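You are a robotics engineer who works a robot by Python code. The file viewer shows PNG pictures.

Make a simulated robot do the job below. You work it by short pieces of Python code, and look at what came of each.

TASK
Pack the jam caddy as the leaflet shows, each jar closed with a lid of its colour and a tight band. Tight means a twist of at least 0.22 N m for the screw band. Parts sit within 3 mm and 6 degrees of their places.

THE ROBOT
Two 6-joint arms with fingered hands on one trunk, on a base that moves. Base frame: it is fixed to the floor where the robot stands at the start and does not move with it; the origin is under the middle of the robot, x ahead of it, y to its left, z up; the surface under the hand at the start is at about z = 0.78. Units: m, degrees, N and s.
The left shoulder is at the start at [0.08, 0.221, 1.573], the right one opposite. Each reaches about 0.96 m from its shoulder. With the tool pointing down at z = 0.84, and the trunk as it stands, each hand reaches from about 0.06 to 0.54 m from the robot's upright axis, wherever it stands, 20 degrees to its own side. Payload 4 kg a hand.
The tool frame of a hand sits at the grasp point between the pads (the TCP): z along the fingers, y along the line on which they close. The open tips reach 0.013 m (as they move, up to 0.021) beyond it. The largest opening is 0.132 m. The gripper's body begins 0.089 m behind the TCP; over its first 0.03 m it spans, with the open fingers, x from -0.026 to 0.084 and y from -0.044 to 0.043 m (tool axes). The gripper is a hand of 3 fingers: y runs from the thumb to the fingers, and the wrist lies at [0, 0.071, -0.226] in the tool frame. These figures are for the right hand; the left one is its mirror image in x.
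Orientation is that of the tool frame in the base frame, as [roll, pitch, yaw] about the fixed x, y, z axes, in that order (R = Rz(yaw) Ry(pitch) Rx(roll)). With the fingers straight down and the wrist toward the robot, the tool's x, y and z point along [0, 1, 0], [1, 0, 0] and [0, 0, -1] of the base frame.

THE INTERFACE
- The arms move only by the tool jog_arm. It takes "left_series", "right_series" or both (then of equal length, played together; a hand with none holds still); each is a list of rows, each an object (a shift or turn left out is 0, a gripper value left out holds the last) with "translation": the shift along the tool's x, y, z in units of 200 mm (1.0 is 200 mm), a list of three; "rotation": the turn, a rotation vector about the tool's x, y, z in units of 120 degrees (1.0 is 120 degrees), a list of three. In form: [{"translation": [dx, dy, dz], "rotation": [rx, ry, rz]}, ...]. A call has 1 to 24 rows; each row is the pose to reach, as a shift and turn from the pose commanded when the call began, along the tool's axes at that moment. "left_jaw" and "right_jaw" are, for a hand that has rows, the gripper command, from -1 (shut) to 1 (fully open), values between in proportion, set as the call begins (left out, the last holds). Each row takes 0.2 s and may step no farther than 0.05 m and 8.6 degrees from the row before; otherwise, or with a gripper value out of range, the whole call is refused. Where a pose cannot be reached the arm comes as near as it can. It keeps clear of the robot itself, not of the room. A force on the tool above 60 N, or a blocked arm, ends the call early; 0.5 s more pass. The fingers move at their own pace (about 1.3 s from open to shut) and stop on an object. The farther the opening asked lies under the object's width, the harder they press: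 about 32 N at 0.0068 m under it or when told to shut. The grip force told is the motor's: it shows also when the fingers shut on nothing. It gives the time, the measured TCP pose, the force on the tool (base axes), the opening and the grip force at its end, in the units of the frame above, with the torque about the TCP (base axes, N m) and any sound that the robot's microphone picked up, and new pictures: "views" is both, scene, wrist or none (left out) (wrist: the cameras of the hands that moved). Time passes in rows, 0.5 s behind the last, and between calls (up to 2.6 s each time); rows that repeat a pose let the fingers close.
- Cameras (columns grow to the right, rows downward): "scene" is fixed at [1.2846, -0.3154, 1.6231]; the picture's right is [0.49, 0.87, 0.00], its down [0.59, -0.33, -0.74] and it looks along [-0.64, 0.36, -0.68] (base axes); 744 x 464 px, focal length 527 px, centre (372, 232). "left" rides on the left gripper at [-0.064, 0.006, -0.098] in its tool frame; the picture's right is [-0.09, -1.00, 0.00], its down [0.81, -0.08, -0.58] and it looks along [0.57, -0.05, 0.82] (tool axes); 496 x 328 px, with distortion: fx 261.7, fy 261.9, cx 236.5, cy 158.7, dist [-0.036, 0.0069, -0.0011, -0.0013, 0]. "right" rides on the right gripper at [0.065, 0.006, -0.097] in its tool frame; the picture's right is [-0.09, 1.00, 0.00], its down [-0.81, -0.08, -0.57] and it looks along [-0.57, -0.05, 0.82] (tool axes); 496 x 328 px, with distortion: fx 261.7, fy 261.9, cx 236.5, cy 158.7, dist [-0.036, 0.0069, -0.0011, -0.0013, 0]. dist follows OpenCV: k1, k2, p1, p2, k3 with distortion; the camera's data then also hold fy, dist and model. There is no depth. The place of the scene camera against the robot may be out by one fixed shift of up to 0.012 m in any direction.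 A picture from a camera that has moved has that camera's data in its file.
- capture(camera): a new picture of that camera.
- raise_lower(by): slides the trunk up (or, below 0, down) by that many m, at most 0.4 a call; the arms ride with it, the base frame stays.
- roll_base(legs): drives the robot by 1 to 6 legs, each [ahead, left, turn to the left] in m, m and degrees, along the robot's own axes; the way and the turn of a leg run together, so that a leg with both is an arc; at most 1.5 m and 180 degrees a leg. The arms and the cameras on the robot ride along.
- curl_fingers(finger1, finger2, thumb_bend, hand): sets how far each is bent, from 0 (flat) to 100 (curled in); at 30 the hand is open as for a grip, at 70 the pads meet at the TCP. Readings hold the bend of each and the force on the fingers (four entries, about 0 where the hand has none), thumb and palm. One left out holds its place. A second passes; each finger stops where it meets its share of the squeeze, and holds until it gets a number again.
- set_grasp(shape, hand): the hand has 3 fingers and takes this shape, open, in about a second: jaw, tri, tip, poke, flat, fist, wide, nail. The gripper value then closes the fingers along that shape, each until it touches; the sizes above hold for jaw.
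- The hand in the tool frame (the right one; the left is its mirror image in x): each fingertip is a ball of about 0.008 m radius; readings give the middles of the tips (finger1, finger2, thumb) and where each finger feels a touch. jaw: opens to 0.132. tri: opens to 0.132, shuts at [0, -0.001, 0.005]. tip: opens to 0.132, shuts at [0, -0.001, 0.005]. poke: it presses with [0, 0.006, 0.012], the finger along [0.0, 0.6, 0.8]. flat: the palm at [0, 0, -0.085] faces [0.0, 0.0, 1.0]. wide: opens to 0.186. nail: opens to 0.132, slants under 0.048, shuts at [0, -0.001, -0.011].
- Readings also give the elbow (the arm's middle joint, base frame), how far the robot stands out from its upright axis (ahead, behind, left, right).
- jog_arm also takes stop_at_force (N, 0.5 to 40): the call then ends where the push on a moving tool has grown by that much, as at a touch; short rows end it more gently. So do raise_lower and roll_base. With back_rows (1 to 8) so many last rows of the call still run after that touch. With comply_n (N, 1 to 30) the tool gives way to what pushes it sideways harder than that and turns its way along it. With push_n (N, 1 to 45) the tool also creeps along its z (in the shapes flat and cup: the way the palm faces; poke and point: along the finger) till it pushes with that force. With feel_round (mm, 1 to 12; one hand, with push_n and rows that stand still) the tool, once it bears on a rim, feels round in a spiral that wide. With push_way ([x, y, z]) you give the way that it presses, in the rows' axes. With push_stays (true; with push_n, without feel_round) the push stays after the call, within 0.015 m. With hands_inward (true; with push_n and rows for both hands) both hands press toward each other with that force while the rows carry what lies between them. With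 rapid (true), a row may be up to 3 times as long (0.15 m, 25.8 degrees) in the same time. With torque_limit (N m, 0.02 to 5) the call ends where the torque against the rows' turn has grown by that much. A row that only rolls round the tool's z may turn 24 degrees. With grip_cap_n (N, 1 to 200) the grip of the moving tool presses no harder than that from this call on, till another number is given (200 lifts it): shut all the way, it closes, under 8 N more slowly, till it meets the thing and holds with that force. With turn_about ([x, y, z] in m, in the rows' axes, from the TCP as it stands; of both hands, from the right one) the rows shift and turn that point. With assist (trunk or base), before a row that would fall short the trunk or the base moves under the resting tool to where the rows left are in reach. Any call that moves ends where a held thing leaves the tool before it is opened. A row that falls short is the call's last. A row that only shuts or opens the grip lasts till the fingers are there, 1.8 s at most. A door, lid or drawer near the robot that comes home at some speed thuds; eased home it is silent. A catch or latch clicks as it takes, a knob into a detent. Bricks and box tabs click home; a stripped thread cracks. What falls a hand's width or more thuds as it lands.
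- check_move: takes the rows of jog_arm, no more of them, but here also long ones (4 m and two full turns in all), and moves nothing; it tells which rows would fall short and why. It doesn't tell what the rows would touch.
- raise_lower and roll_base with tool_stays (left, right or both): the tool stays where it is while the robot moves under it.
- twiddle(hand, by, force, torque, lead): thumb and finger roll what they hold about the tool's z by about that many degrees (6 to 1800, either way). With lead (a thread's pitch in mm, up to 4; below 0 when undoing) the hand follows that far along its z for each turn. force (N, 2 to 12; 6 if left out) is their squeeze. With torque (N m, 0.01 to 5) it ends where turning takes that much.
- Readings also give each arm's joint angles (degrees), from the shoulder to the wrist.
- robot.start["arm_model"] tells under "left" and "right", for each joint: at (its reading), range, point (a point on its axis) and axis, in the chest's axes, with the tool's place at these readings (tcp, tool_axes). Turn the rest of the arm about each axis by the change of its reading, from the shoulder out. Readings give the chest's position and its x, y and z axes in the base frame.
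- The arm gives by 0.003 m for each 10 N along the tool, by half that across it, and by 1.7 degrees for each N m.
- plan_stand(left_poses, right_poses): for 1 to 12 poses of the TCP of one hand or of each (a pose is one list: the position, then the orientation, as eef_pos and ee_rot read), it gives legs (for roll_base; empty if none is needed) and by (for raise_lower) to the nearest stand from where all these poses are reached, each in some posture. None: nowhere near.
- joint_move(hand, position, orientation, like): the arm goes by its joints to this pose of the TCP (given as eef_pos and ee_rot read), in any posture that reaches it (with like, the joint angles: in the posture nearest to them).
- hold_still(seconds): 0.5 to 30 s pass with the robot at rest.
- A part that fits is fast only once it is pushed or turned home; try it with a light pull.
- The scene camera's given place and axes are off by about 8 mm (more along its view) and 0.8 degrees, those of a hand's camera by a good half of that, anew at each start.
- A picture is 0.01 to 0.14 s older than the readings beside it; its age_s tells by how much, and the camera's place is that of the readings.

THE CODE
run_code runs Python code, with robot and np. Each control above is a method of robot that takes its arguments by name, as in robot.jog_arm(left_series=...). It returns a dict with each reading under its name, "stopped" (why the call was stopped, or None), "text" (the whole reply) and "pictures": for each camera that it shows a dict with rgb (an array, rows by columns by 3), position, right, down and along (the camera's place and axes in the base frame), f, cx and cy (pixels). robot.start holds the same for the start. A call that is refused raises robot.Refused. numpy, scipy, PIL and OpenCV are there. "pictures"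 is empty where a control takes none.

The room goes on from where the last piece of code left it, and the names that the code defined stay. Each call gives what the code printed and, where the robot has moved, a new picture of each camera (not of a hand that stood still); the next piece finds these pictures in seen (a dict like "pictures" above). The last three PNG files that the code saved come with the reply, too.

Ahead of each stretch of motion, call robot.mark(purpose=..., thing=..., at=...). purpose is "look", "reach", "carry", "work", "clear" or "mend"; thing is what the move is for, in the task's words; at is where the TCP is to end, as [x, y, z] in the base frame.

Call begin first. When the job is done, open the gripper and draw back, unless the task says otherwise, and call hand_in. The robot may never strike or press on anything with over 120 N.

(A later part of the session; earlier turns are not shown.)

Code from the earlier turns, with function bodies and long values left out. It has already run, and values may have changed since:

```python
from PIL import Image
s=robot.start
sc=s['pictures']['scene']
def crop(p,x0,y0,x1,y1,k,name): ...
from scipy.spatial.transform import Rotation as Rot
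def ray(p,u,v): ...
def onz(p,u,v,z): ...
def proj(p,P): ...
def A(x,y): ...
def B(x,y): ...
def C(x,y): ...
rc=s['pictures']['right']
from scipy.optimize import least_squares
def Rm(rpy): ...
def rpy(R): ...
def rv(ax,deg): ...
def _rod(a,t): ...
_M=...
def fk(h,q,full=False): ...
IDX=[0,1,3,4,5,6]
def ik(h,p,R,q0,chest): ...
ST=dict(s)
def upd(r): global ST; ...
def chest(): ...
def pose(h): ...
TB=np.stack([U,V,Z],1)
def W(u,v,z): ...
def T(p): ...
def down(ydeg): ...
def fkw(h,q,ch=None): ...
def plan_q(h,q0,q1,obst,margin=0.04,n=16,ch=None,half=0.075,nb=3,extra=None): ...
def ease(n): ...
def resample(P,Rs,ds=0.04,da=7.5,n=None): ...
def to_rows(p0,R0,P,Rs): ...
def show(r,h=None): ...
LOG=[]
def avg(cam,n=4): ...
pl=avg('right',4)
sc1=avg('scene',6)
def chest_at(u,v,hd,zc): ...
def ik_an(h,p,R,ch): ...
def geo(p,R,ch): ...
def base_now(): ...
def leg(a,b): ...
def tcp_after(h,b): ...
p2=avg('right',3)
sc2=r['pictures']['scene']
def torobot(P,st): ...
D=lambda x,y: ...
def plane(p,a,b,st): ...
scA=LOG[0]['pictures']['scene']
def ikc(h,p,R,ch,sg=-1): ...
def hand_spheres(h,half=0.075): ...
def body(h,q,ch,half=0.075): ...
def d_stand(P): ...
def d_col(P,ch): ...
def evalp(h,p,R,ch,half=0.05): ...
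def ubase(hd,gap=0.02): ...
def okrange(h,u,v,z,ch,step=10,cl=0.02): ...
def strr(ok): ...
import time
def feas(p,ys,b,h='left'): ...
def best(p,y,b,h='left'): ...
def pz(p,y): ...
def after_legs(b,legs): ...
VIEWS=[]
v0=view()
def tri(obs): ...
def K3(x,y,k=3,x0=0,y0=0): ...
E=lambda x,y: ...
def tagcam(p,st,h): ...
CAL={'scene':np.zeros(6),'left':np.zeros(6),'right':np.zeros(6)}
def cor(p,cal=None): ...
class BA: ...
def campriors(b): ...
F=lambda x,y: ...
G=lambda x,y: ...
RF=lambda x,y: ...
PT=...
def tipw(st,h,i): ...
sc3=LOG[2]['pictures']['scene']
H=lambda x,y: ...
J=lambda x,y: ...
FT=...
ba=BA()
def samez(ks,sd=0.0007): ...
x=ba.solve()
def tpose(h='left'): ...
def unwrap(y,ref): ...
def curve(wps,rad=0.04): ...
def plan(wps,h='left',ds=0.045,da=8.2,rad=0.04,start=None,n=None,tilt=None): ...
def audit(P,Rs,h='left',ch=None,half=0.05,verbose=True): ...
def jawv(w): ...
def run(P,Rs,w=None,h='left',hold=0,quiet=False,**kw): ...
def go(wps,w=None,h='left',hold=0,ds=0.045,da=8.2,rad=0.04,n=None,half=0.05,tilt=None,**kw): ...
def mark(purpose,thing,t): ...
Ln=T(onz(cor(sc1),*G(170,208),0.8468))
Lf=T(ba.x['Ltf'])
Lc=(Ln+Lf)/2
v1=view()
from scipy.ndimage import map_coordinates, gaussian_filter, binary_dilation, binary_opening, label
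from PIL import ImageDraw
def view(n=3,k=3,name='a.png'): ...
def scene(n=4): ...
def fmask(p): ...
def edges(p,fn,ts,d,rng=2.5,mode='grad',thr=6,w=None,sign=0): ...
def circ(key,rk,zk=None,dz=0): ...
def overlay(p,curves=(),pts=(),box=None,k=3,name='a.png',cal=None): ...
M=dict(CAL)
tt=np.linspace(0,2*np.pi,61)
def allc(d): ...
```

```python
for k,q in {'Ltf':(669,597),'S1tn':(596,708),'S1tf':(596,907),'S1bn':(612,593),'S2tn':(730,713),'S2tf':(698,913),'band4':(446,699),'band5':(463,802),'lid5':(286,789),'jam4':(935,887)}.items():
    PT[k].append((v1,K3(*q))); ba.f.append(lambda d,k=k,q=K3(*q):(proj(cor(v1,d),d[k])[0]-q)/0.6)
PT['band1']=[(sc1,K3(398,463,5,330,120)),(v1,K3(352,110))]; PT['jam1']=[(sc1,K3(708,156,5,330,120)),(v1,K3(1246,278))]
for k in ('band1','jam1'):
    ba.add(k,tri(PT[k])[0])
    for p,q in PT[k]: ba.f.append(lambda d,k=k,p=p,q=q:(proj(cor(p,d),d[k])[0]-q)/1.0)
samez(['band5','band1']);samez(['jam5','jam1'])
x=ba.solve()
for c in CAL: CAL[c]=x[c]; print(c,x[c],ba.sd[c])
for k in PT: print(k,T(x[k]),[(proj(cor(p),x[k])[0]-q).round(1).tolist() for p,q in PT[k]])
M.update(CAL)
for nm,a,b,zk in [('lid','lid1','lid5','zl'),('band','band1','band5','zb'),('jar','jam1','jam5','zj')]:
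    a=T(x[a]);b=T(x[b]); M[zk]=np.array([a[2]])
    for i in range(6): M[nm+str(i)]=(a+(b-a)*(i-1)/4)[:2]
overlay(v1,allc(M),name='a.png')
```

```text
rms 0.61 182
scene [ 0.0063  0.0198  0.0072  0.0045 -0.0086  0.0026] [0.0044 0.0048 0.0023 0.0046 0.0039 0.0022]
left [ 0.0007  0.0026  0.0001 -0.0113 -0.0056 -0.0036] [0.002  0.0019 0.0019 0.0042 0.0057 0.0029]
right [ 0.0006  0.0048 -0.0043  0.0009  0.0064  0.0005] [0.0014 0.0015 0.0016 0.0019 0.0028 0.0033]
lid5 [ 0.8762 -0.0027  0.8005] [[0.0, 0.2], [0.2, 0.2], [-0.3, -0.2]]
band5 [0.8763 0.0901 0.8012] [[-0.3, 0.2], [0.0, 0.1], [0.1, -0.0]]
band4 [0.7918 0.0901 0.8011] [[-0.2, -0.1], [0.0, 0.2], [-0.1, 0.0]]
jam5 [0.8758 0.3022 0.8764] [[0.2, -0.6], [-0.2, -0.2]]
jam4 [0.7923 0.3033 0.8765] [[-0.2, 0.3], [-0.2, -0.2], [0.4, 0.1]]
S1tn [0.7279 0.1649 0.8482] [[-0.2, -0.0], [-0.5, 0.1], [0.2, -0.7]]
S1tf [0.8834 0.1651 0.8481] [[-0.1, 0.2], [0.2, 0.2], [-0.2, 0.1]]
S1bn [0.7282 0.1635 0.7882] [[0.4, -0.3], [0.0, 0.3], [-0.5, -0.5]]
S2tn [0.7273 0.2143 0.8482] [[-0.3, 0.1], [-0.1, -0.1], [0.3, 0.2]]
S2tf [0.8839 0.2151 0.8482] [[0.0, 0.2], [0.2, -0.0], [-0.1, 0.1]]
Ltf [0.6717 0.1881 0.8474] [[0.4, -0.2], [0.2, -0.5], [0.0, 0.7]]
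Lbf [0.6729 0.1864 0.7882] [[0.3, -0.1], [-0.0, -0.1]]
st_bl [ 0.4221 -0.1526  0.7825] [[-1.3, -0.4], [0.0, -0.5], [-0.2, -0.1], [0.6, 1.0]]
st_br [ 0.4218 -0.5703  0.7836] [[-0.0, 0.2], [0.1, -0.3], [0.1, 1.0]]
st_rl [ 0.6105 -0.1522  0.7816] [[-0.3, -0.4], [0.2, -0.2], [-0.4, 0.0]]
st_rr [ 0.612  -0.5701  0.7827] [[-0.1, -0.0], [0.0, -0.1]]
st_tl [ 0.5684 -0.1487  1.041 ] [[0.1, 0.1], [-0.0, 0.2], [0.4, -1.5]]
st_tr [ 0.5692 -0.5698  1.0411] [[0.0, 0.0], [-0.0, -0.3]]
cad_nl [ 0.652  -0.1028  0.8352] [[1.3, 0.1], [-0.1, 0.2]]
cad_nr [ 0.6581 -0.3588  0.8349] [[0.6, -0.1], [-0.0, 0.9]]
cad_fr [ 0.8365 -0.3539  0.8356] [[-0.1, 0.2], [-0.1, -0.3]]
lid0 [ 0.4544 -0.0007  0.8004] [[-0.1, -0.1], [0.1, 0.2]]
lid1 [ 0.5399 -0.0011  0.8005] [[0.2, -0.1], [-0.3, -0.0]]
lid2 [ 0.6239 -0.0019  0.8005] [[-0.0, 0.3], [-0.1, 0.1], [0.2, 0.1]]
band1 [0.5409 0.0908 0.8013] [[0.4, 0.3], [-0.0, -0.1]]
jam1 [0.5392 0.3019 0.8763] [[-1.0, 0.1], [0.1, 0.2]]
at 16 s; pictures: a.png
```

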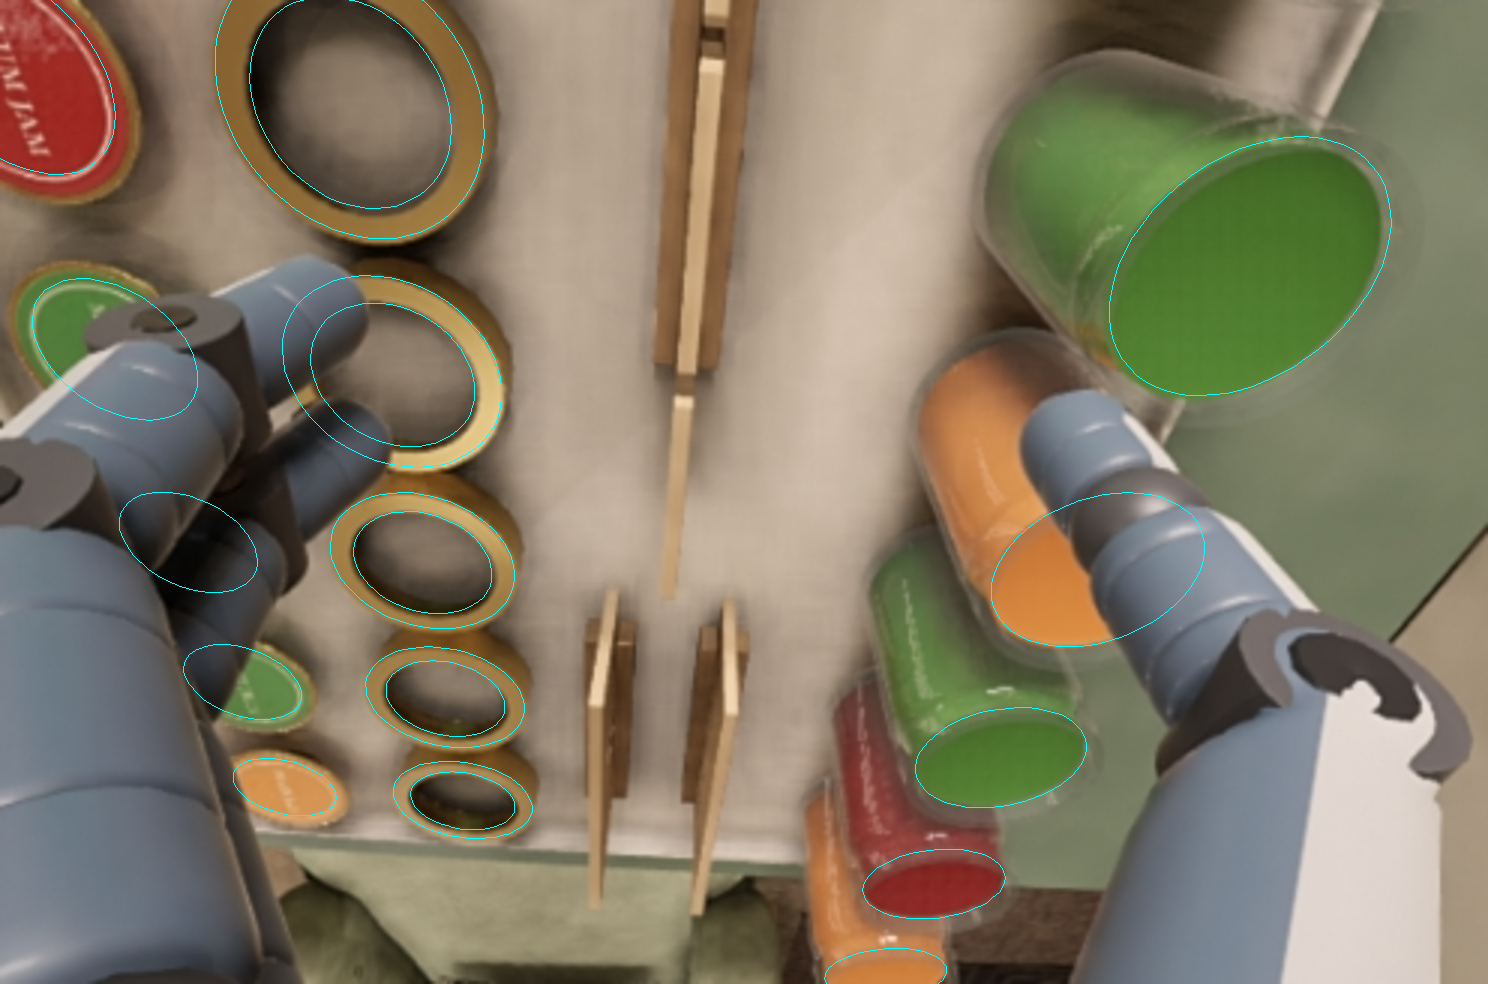

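```python
def ccam(p,d):
    key=('_c',id(p))
    if key not in d:
        c=cor(p,d)
        if 'vk' in p and p['vk'] in d:
            e=d[p['vk']]; Rr=Rot.from_rotvec(e[3:]).as_matrix()
            c['position']=p['tp']+e[:3]+Rr@(c['position']-p['tp'])
            for a in ('right','down','along'): c[a]=Rr@c[a]
        d[key]=c
    return d[key]
def clean(d): return {k:v for k,v in d.items() if isinstance(k,str)}
def edgeres(p,fn,E_,sd):
    ts,q,n=E_
    return lambda d:((proj(ccam(p,d),fn(d,ts))-q)*n).sum(1)/sd
def trayfeat(p,d,which='lbj',idx=range(6),rng=2.5,nt=36):
    out=[]; ts=np.linspace(0,2*np.pi,nt,endpoint=False)
    for i in idx:
        if 'l' in which: fn=circ('lid%d'%i,'rlw','zl'); out.append((fn,edges(p,fn,ts,d,rng,'ridge',6,w=[0,0,1])))
        if 'b' in which: fn=circ('band%d'%i,'rbi','zb'); out.append((fn,edges(p,fn,ts,d,rng,'grad',4,w=[1,0,-1])))
        if 'j' in which:
            fn=circ('jar%d'%i,'rj','zj'); out.append((fn,edges(p,fn,ts,d,rng,'grad',8)))
    return [(f,e) for f,e in out if len(e[0])>5]
scT=dict(sc2); scT['rgb']=np.clip((sc2['rgb'].astype(float)+sc1['rgb'])/2+.5,0,255).astype(np.uint8); scT['cam']='scene'
for k in PT: M[k]=x[k]
def fullba(feats,iters=1):
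    global M
    b=BA(); b.x={k:np.array(v) for k,v in M.items()}
    for c,(a,t) in {'scene':(0.014,0.014),'left':(0.004,0.008),'right':(0.004,0.008)}.items(): b.f.append(lambda d,c=c,a=a,t=t:d[c]/np.r_[[a]*3,[t]*3])
    for k,o in PT.items():
        for p,q in o: b.f.append(lambda d,k=k,p=p,q=q:(proj(ccam(p,d),d[k])[0]-q)/(0.6 if p['cam']=='left' else 0.8))
    for p,q,X in FT: b.f.append(lambda d,p=p,q=q,X=X:(proj(ccam(p,d),X)[0]-q)/1.5)
    for ks,sd in [(['S1tn','S1tf','S2tn','S2tf','Ltf'],0.0005),(['st_bl','st_br','st_rl','st_rr'],0.002),(['st_tl','st_tr'],0.001),(['cad_nl','cad_nr','cad_fr'],0.0007)]:
        b.f.append(lambda d,ks=ks,sd=sd:np.array([d[k][2]-d[ks[0]][2] for k in ks[1:]])/sd)
    for p,fs in feats:
        for fn,e in fs: b.f.append(edgeres(p,fn,e,0.5))
    for k in M:
        if k.startswith('vk'): b.f.append(lambda d,k=k:d[k]/np.r_[[0.0003]*3,[0.001]*3])
    b.f+=EXTRA
    b.solve(loss='cauchy'); M=clean(b.x)
    for c in CAL: CAL[c]=M[c]
    return b
EXTRA=[]
PT={k:v for k,v in PT.items() if not k[:3] in ('lid','ban','jam')}
for k in list(M):
    if k.startswith('jam'): del M[k]
    elif k[:3] in('lid','ban'): M[k]=M[k] if len(M[k])==2 else T(M[k])[:2]
for i,p in enumerate(VIEWS): p['vk']='vk%d'%i; M[p['vk']]=np.zeros(6)
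t0=time.time()
for it in range(2):
    FE=[(p,trayfeat(p,M)) for p in (scT,v0,v1)]
    b=fullba(FE)
print(time.time()-t0)
for k in M: print(k,T(M[k]) if k in PT else M[k],b.sd[k])
overlay(v1,allc(M),[q for f,e in FE[2][1] for q in e[1]],name='a.png')
overlay(scT,allc(M),[q for f,e in FE[0][1] for q in e[1]],box=(330,120,630,350),k=5,name='c.png')
```

```text
rms 1.25 1325
rms 1.08 1329
34.40436911582947
Traceback (most recent call last):
  File "code25", line 54, in <module>
    for k in M: print(k,T(M[k]) if k in PT else M[k],b.sd[k])
                                                     ~~~~^^^
KeyError: 'scene'
at 16 s; pictures: none, as the robot has not moved
```

```python
for k in M: print(k,T(M[k]) if k in PT else M[k])
overlay(v1,allc(M),[q for f,e in FE[2][1] for q in e[1]],name='a.png')
overlay(scT,allc(M),[q for f,e in FE[0][1] for q in e[1]],box=(330,120,630,350),k=5,name='c.png')
```

```text
scene [ 0.0038  0.0187  0.0074  0.0036 -0.0063 -0.0006]
left [ 0.0003  0.0032 -0.001  -0.0097 -0.0039 -0.0031]
right [ 0.0001  0.0037 -0.0036  0.0011  0.0075  0.0011]
lid0 [ 0.4572 -0.0019]
band0 [0.4567 0.0911]
jar0 [0.4572 0.302 ]
lid1 [ 0.5411 -0.0022]
band1 [0.5412 0.0909]
jar1 [0.5406 0.3019]
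lid2 [ 0.625  -0.0019]
band2 [0.6249 0.0907]
jar2 [0.6245 0.302 ]
lid3 [ 0.7087 -0.0022]
band3 [0.7089 0.0907]
jar3 [0.7082 0.3021]
lid4 [ 0.7925 -0.0022]
band4 [0.7926 0.0906]
jar4 [0.7921 0.3022]
lid5 [ 0.8766 -0.002 ]
band5 [0.8765 0.0909]
jar5 [0.8762 0.3028]
zl [0.8033]
zb [0.8032]
zj [0.8768]
rlw [0.0254]
rbi [0.028]
rbo [-488.1315]
rj [0.0281]
S1tn [0.7273 0.1647 0.8493]
S1tf [0.8833 0.1651 0.8493]
S1bn [0.7282 0.1636 0.7897]
S2tn [0.7271 0.2141 0.8494]
S2tf [0.8838 0.215  0.8493]
Ltf [0.6715 0.1879 0.8489]
Lbf [0.6722 0.1865 0.7886]
st_bl [ 0.4222 -0.1524  0.7813]
st_br [ 0.4221 -0.5702  0.782 ]
st_rl [ 0.6105 -0.1516  0.7809]
st_rr [ 0.6123 -0.5697  0.7815]
st_tl [ 0.5681 -0.1485  1.0396]
st_tr [ 0.5687 -0.57    1.0398]
cad_nl [ 0.6519 -0.102   0.8349]
cad_nr [ 0.6579 -0.3591  0.8348]
cad_fr [ 0.8363 -0.3532  0.8351]
vk0 [ 0.      0.     -0.0001 -0.0004 -0.0002 -0.0002]
vk1 [-0.      0.      0.001   0.0004 -0.0001  0.0002]
at 16 s; pictures: a.png, c.png
```

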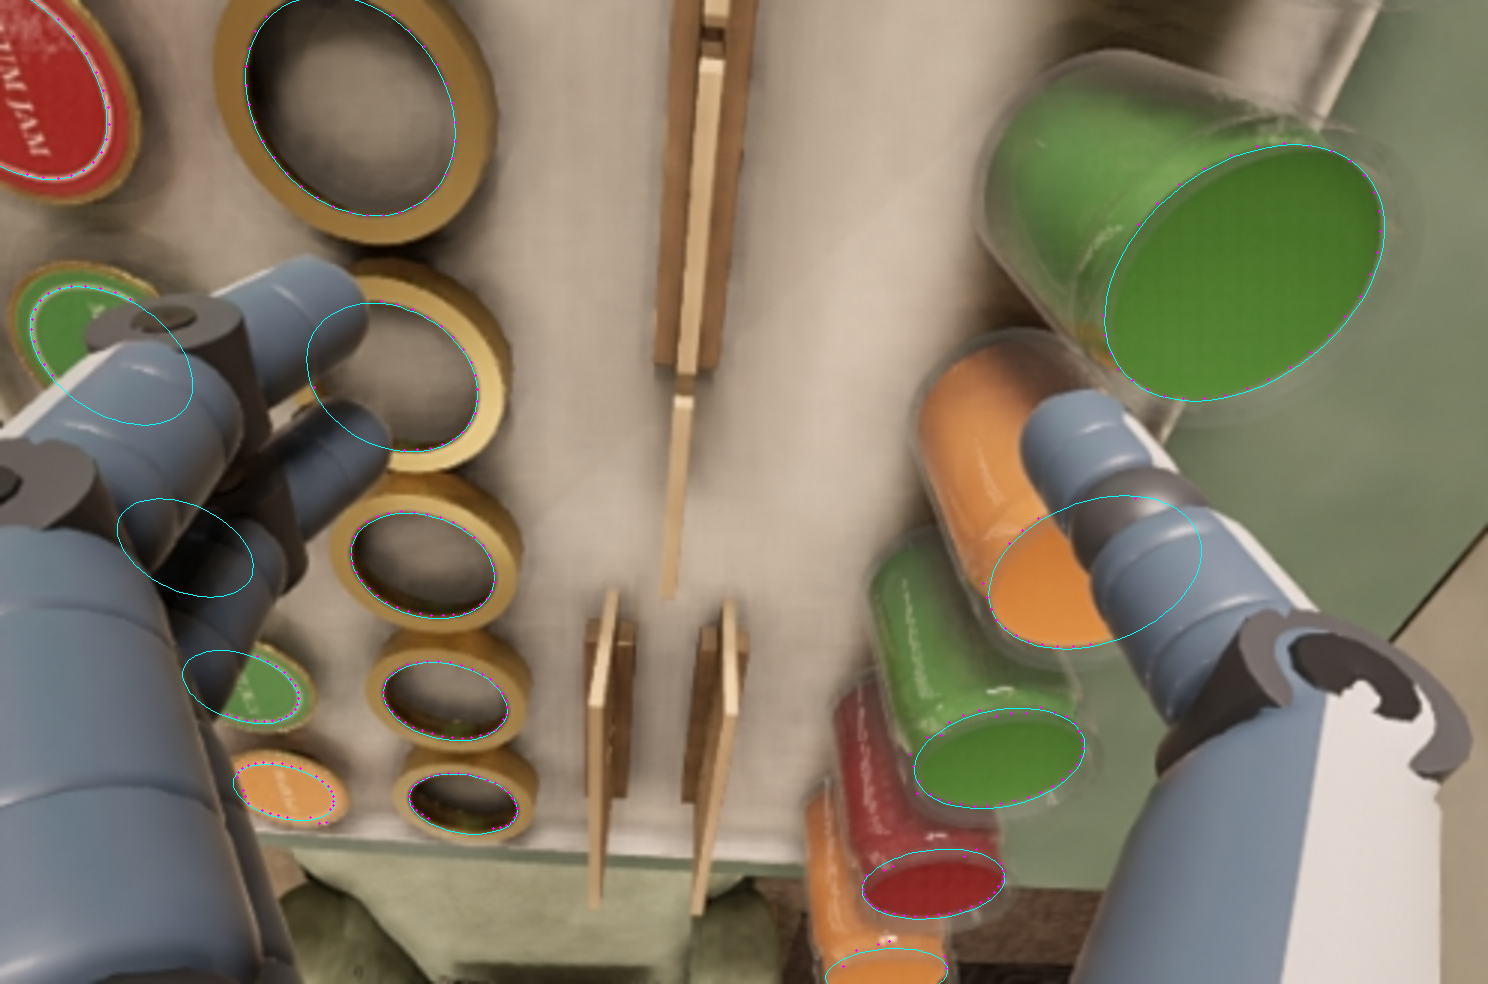

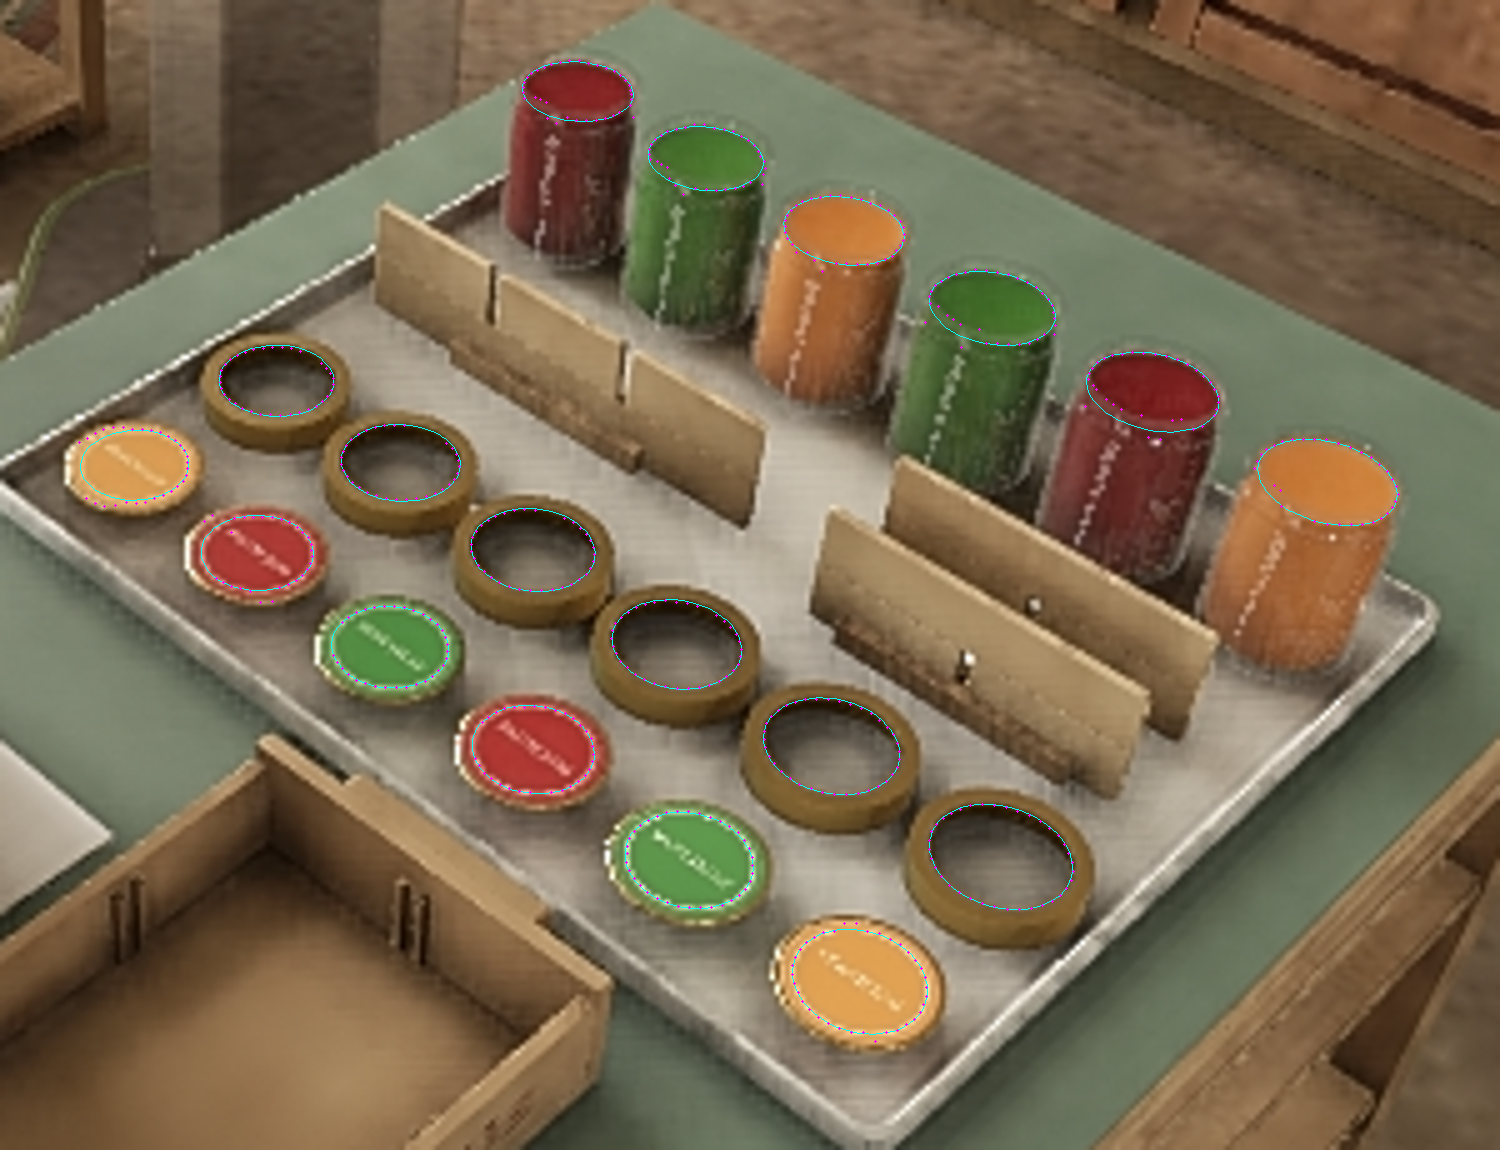

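```python
M['rbo']=np.array([0.0368])
c1=ccam(v1,dict(M))
pts=np.array([T(onz(c1,*K3(*q),0.849)) for q in [(716,25),(712,60),(687,374),(683,398),(669,597)]]); print(pts)
print('thickness',T(onz(c1,*K3(698,100),0.849)),T(onz(c1,*K3(721,100),0.849)))
Lc=pts[:4].mean(0); print(Lc, T(onz(cor(sc1),*G(170,208),0.849)))
r=go([[Lc[0],Lc[1]-0.0005,0.838,270]],w=0.03,ds=0.03,n=6)
v2=view()
```

```text
[[0.507  0.1875 0.849 ]
 [0.5135 0.1873 0.849 ]
 [0.5885 0.1877 0.849 ]
 [0.5959 0.1871 0.849 ]
 [0.6706 0.188  0.849 ]]
thickness [0.5216 0.185  0.849 ] [0.5212 0.19   0.849 ]
[0.5512 0.1874 0.849 ] [0.4326 0.1884 0.849 ]
audit n=6 stretch 0.620 jointmargin 25 bend>=58 stand 0.189 column 0.118 jump 5 ok
left T [0.5518 0.1865 0.8379] z [-0.002  0.    -1.   ] yaw -90.1 F [0.0, -0.6, 0.1] M [-0.04, 0.0, -0.01] w 0.0292 g 0.1 q [81.4, -0.9, 0.0, 74.6, -40.7, -57.7, -103.7]
t 18.0 stopped: None []
   err mm [ 0.5 -0.4 -0.1] chest z 1.5716
view 2
at 18 s; pictures: scene, left, a.png
```

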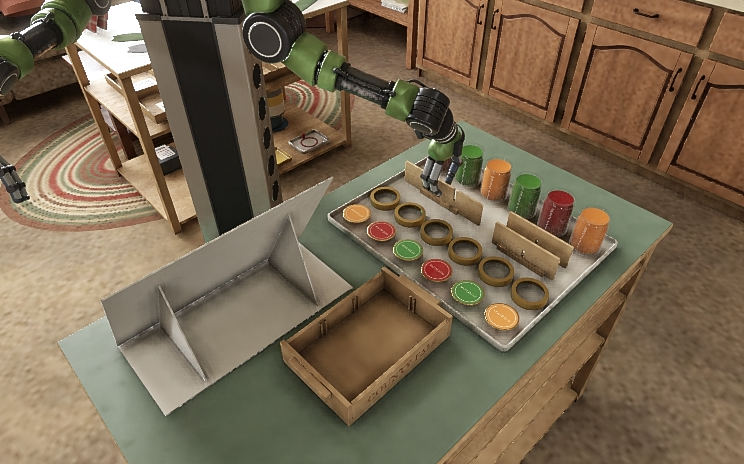

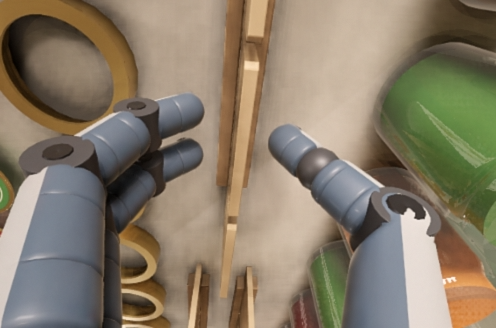

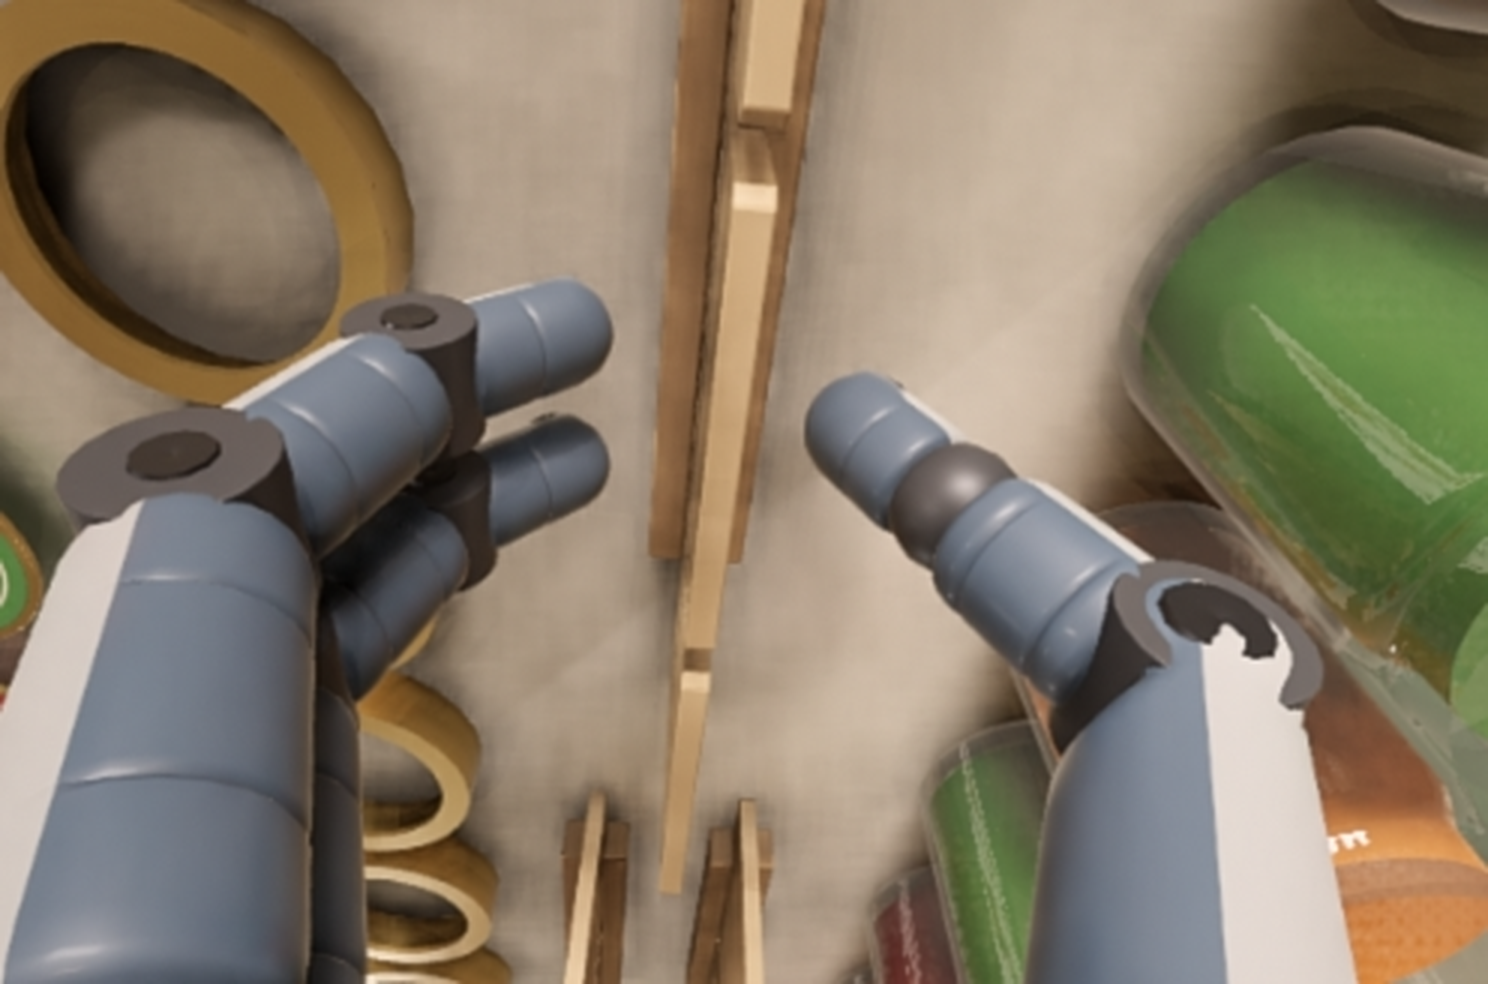

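```python
def ballrim(p,i,rk='rt'):
    def fn(d,t):
        c=ccam(p,d); X=p['tp']+p['tR']@p['tips'][i]
        if 'vk' in p and p['vk'] in d: e=d[p['vk']]; X=p['tp']+e[:3]+Rot.from_rotvec(e[3:]).as_matrix()@(X-p['tp'])
        a=X-c['position']; L=np.linalg.norm(a); a/=L; e1=c['right']-a*(a@c['right']); e1/=np.linalg.norm(e1); e2=np.cross(a,e1); r_=d[rk][0]
        return X+r_/np.sqrt(1-(r_/L)**2)*(np.cos(t)[:,None]*e1+np.sin(t)[:,None]*e2)
    return fn
M['rt']=np.array([0.008])
overlay(v2,[ballrim(v2,i)(dict(M),tt) for i in range(3)]+allc(M),box=(60,0,400,300),k=4,name='a.png')
overlay(v1,[ballrim(v1,i)(dict(M),tt) for i in range(3)],box=(60,60,420,200),k=4,name='b.png')
overlay(v0,[ballrim(v0,i)(dict(M),tt) for i in range(3)],box=(20,60,440,200),k=3,name='c.png')
def intool(p,q,x):
    o,d=ray(cor(p),*q); o=p['tR'].T@(o-p['tp']); d=p['tR'].T@d; return o+d*(x-o[0])/d[0]
print('0.03',v2['tips'].tolist(),intool(v2,K3(410,317),-0.022),intool(v2,K3(173,453),-0.023),intool(v2,K3(952,502),0),intool(v2,K3(1215,620),-0.012))
print('0.10',v1['tips'].tolist(),intool(v1,K3(163,318),-0.022),intool(v1,K3(-30,490),-0.023),intool(v1,K3(1140,525),0),intool(v1,K3(1355,675),-0.012))
print('0.132',v0['tips'].tolist(),intool(v0,K3(105,317),-0.022),intool(v0,K3(10,482),-0.023),intool(v0,K3(1200,515),0),intool(v0,K3(1315,655),-0.012))
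```

```text
0.03 [[-0.0119, 0.0222, 0.0051], [0.012, 0.024, 0.0049], [-0.0001, -0.0244, 0.0037]] [-0.022   0.0386 -0.0174] [-0.023   0.0482 -0.0482] [ 0.     -0.0317 -0.0146] [-0.012  -0.0468 -0.0472]
0.10 [[-0.0125, 0.0578, 0.0055], [0.0121, 0.0584, 0.0048], [0.0005, -0.059, 0.0043]] [-0.022   0.0614 -0.022 ] [-0.023   0.0575 -0.0537] [ 0.     -0.0591 -0.0158] [-0.012  -0.0581 -0.0524]
0.132 [[-0.012, 0.0741, 0.0049], [0.0115, 0.0735, 0.0044], [0.0003, -0.0747, 0.0044]] [-0.022   0.0685 -0.0211] [-0.023   0.0568 -0.0512] [ 0.     -0.0704 -0.0112] [-0.012  -0.0565 -0.0492]
at 18 s; pictures: a.png, b.png, c.png
```

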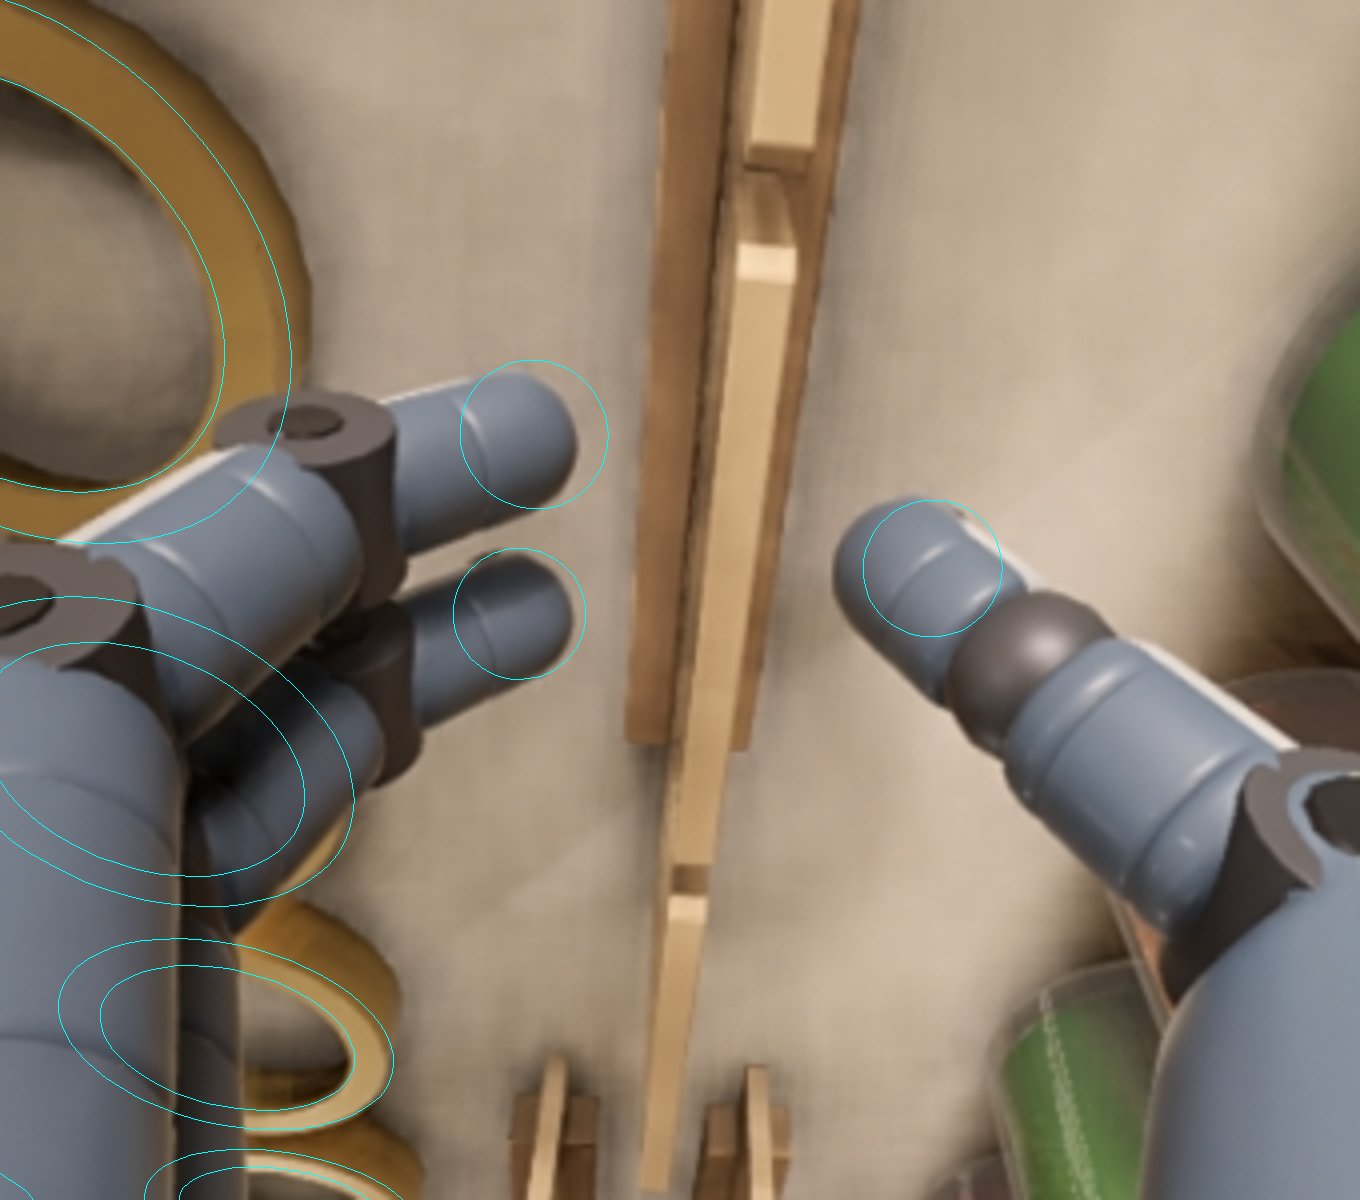

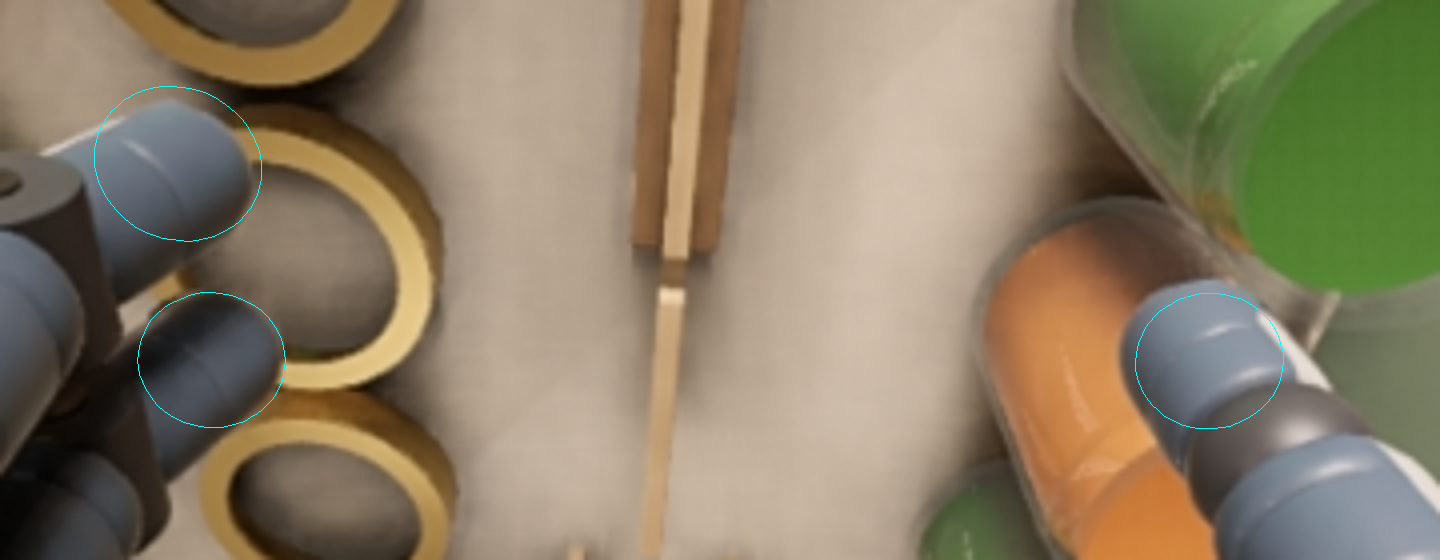

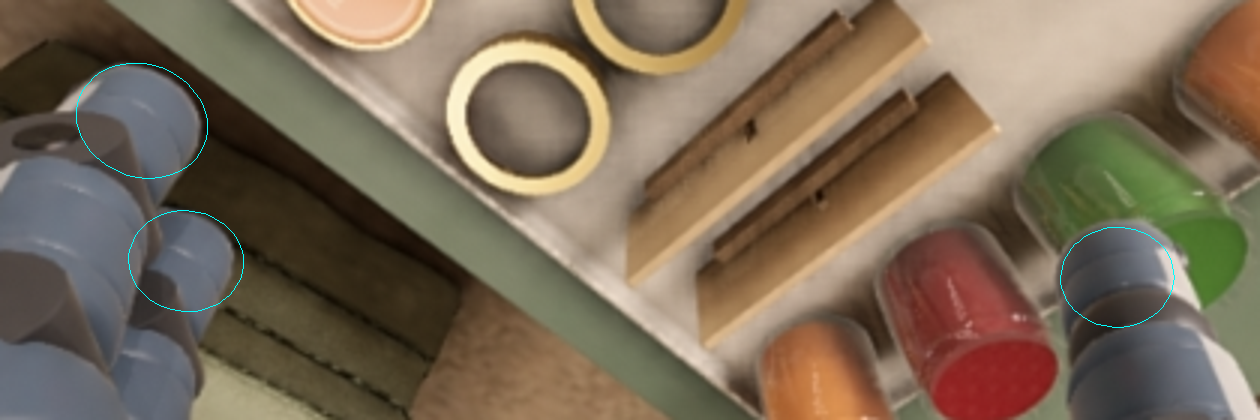

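```python
def nomtips(p,w): p['tips']=np.array([[-0.012,w/2+0.008,0.005],[0.012,w/2+0.008,0.005],[0,-w/2-0.009,0.004]])*0.7+0.3*p['tips']
for p,w in [(v0,0.132),(v1,0.1003),(v2,0.0296)]: nomtips(p,w)
M['rt']=np.array([0.0073]); M['rth']=np.array([0.0083]); v2['vk']='vk2'; M['vk2']=np.zeros(6)
def nomask(p):
    q=dict(p); q['mask']=np.zeros(p['rgb'].shape[:2],bool); return q
def tipfeat(p,d,arcs,rng=5):
    out=[]
    for i,(a,b) in arcs.items():
        fn=ballrim(p,i,'rth' if i==2 else 'rt'); out.append((fn,edges(nomask(p),fn,np.radians(np.linspace(a,b,12)),dict(d),rng,'grad',2,w=[1,0,-1])))
    return out
ARCS={0:{0:(-90,10),2:(170,260)},1:{0:(-100,40),1:(-60,50),2:(150,270)},2:{0:(-90,60),1:(-90,55),2:(145,275)}}
def plate(key,frame=None):
    "local point (along, across, down from top) of a divider -> base"
    def f(d,L):
        c=d[key]; R=Rot.from_rotvec(c[3:]).as_matrix(); X=np.atleast_2d(L)@R.T+c[:3]
        return X@TB.T if frame is None else frame(d,X)
    return f
def seg(pf,a,b): return lambda d,t:pf(d,np.array(a(d))+np.outer(t,np.array(b(d))-np.array(a(d))))
M['L']=np.array([0.5512,0.187,0.849,0,0,0]); M['th']=np.array([0.0022]); M['so']=np.array([0.0455]); M['si']=np.array([0.0365]); M['hl']=np.array([0.1195])
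def Lfeat(p,d,pf,rng=3,cross=True):
    out=[]; tn=np.linspace(0.05,0.95,8)
    for sg in (1,-1):
        for a,b in [(-0.075,-0.048),(-0.034,0.034),(0.049,0.117)]:
            fn=seg(pf,lambda d,a=a,sg=sg:[a,sg*d['th'][0],0],lambda d,b=b,sg=sg:[b,sg*d['th'][0],0]); out.append((fn,edges(p,fn,tn,d,rng,'grad',4,w=[0.4,0.4,0.2],sign=sg*SG)))
    if cross:
        for k,sg in [('so',-1),('si',1),('hl',1)]:
            fn=seg(pf,lambda d,k=k,sg=sg:[sg*d[k][0],-0.001,0],lambda d,k=k,sg=sg:[sg*d[k][0],0.001,0]); out.append((fn,edges(p,fn,np.array([0,.5,1]),d,rng+1,'grad',3,w=[0.4,0.4,0.2],sign=SG)))
    return [(f,e) for f,e in out if len(e[0])]
SG=-1
def jamfar(p,d,idx,rng=2.5,keys='jar%d',zk='zj'):
    out=[]
    for i in idx:
        k=keys%i if isinstance(i,int) else i; fn=circ(k,'rj',zk); a=d[k][:2]-T(p['position'])[:2]; a=np.arctan2(a[1],a[0])
        e=edges(p,fn,a+np.radians(np.linspace(-75,75,18)),d,rng,'grad',8)
        if len(e[0])>5: out.append((fn,e))
    return out
for k in ('Lbf','S1bn'): PT.pop(k,None); M.pop(k,None)
EXTRA=[lambda d:(d['rbo']-0.0368)/0.001, lambda d:d['L'][3:5]/[0.001,0.002], lambda d:(d['L'][2]-d['S1tn'][2:])/0.0005]
for it in range(2):
    FE=[(scT,trayfeat(scT,M,'lb')+jamfar(scT,M,range(6)))]
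    for i,p in enumerate(VIEWS): FE.append((p,trayfeat(p,M,'lb',rng=2.5 if i<2 else 4,nt=36 if i<2 else 60)+jamfar(p,M,range(6))+tipfeat(p,M,ARCS[i],5-2*it)+(Lfeat(p,M,plate('L'),4-it) if i else [])))
    b=fullba(FE)
for k in M: print(k,T(M[k]) if k in PT else M[k],b.sd.get(k))
def curvesof(fs,d): return [fn(dict(d),np.linspace(e[0].min(),e[0].max(),40)) for fn,e in fs if len(e[0])]
def ptsof(fs): return [q for f,e in fs for q in e[1]]
overlay(v2,curvesof(FE[3][1],M),ptsof(FE[3][1]),box=(0,0,340,328),k=4,name='a.png')
overlay(v1,curvesof(FE[2][1],M),ptsof(FE[2][1]),name='b.png')
```

```text
rms 1.07 1384
rms 1.01 1376
scene [ 0.0029  0.0171  0.0083  0.003  -0.006   0.0009] None
left [ 0.0031  0.0037 -0.0017 -0.0072 -0.0144 -0.0094] None
right [ 0.      0.0051 -0.0041  0.001   0.0073  0.0017] None
lid0 [ 0.4563 -0.0016] None
band0 [0.4558 0.0915] None
jar0 [0.4565 0.3022] None
lid1 [ 0.54   -0.0019] None
band1 [0.5403 0.0912] None
jar1 [0.5397 0.3019] None
lid2 [ 0.624  -0.0017] None
band2 [0.6239 0.0909] None
jar2 [0.6236 0.3025] None
lid3 [ 0.7076 -0.0022] None
band3 [0.7078 0.0908] None
jar3 [0.7072 0.3021] None
lid4 [ 0.7914 -0.0023] None
band4 [0.7917 0.0904] None
jar4 [0.7911 0.302 ] None
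lid5 [ 0.8756 -0.0023] None
band5 [0.8755 0.0907] None
jar5 [0.8755 0.303 ] None
zl [0.8037] None
zb [0.8035] None
zj [0.8766] None
rlw [0.0254] None
rbi [0.028] None
rbo [0.0368] None
rj [0.0282] None
S1tn [0.7262 0.1649 0.8494] None
S1tf [0.8823 0.1651 0.8494] None
S2tn [0.7261 0.2143 0.8495] None
S2tf [0.8829 0.215  0.8494] None
Ltf [0.6705 0.1881 0.849 ] None
st_bl [ 0.4222 -0.1529  0.7834] None
st_br [ 0.4217 -0.5697  0.7843] None
st_rl [ 0.6101 -0.1522  0.7828] None
st_rr [ 0.6115 -0.5694  0.7836] None
st_tl [ 0.5677 -0.1488  1.0411] None
st_tr [ 0.5677 -0.5694  1.0413] None
cad_nl [ 0.6514 -0.1028  0.8367] None
cad_nr [ 0.6572 -0.3592  0.8366] None
cad_fr [ 0.8353 -0.3536  0.8369] None
vk0 [ 0.      0.     -0.0001  0.004   0.0072 -0.0006] None
vk1 [-0.0002 -0.0011  0.0001  0.0105  0.0003  0.0002] None
rt [0.0067] None
rth [0.0085] None
vk2 [ 0.0003  0.0001 -0.0025  0.0002 -0.0003  0.0005] None
L [ 0.5528  0.1876  0.8493 -0.      0.0001 -0.0013] None
th [0.0024] None
so [-8.235e+22] None
si [-6.9255e+22] None
hl [-6.9248e+22] None
at 18 s; pictures: a.png, b.png
```

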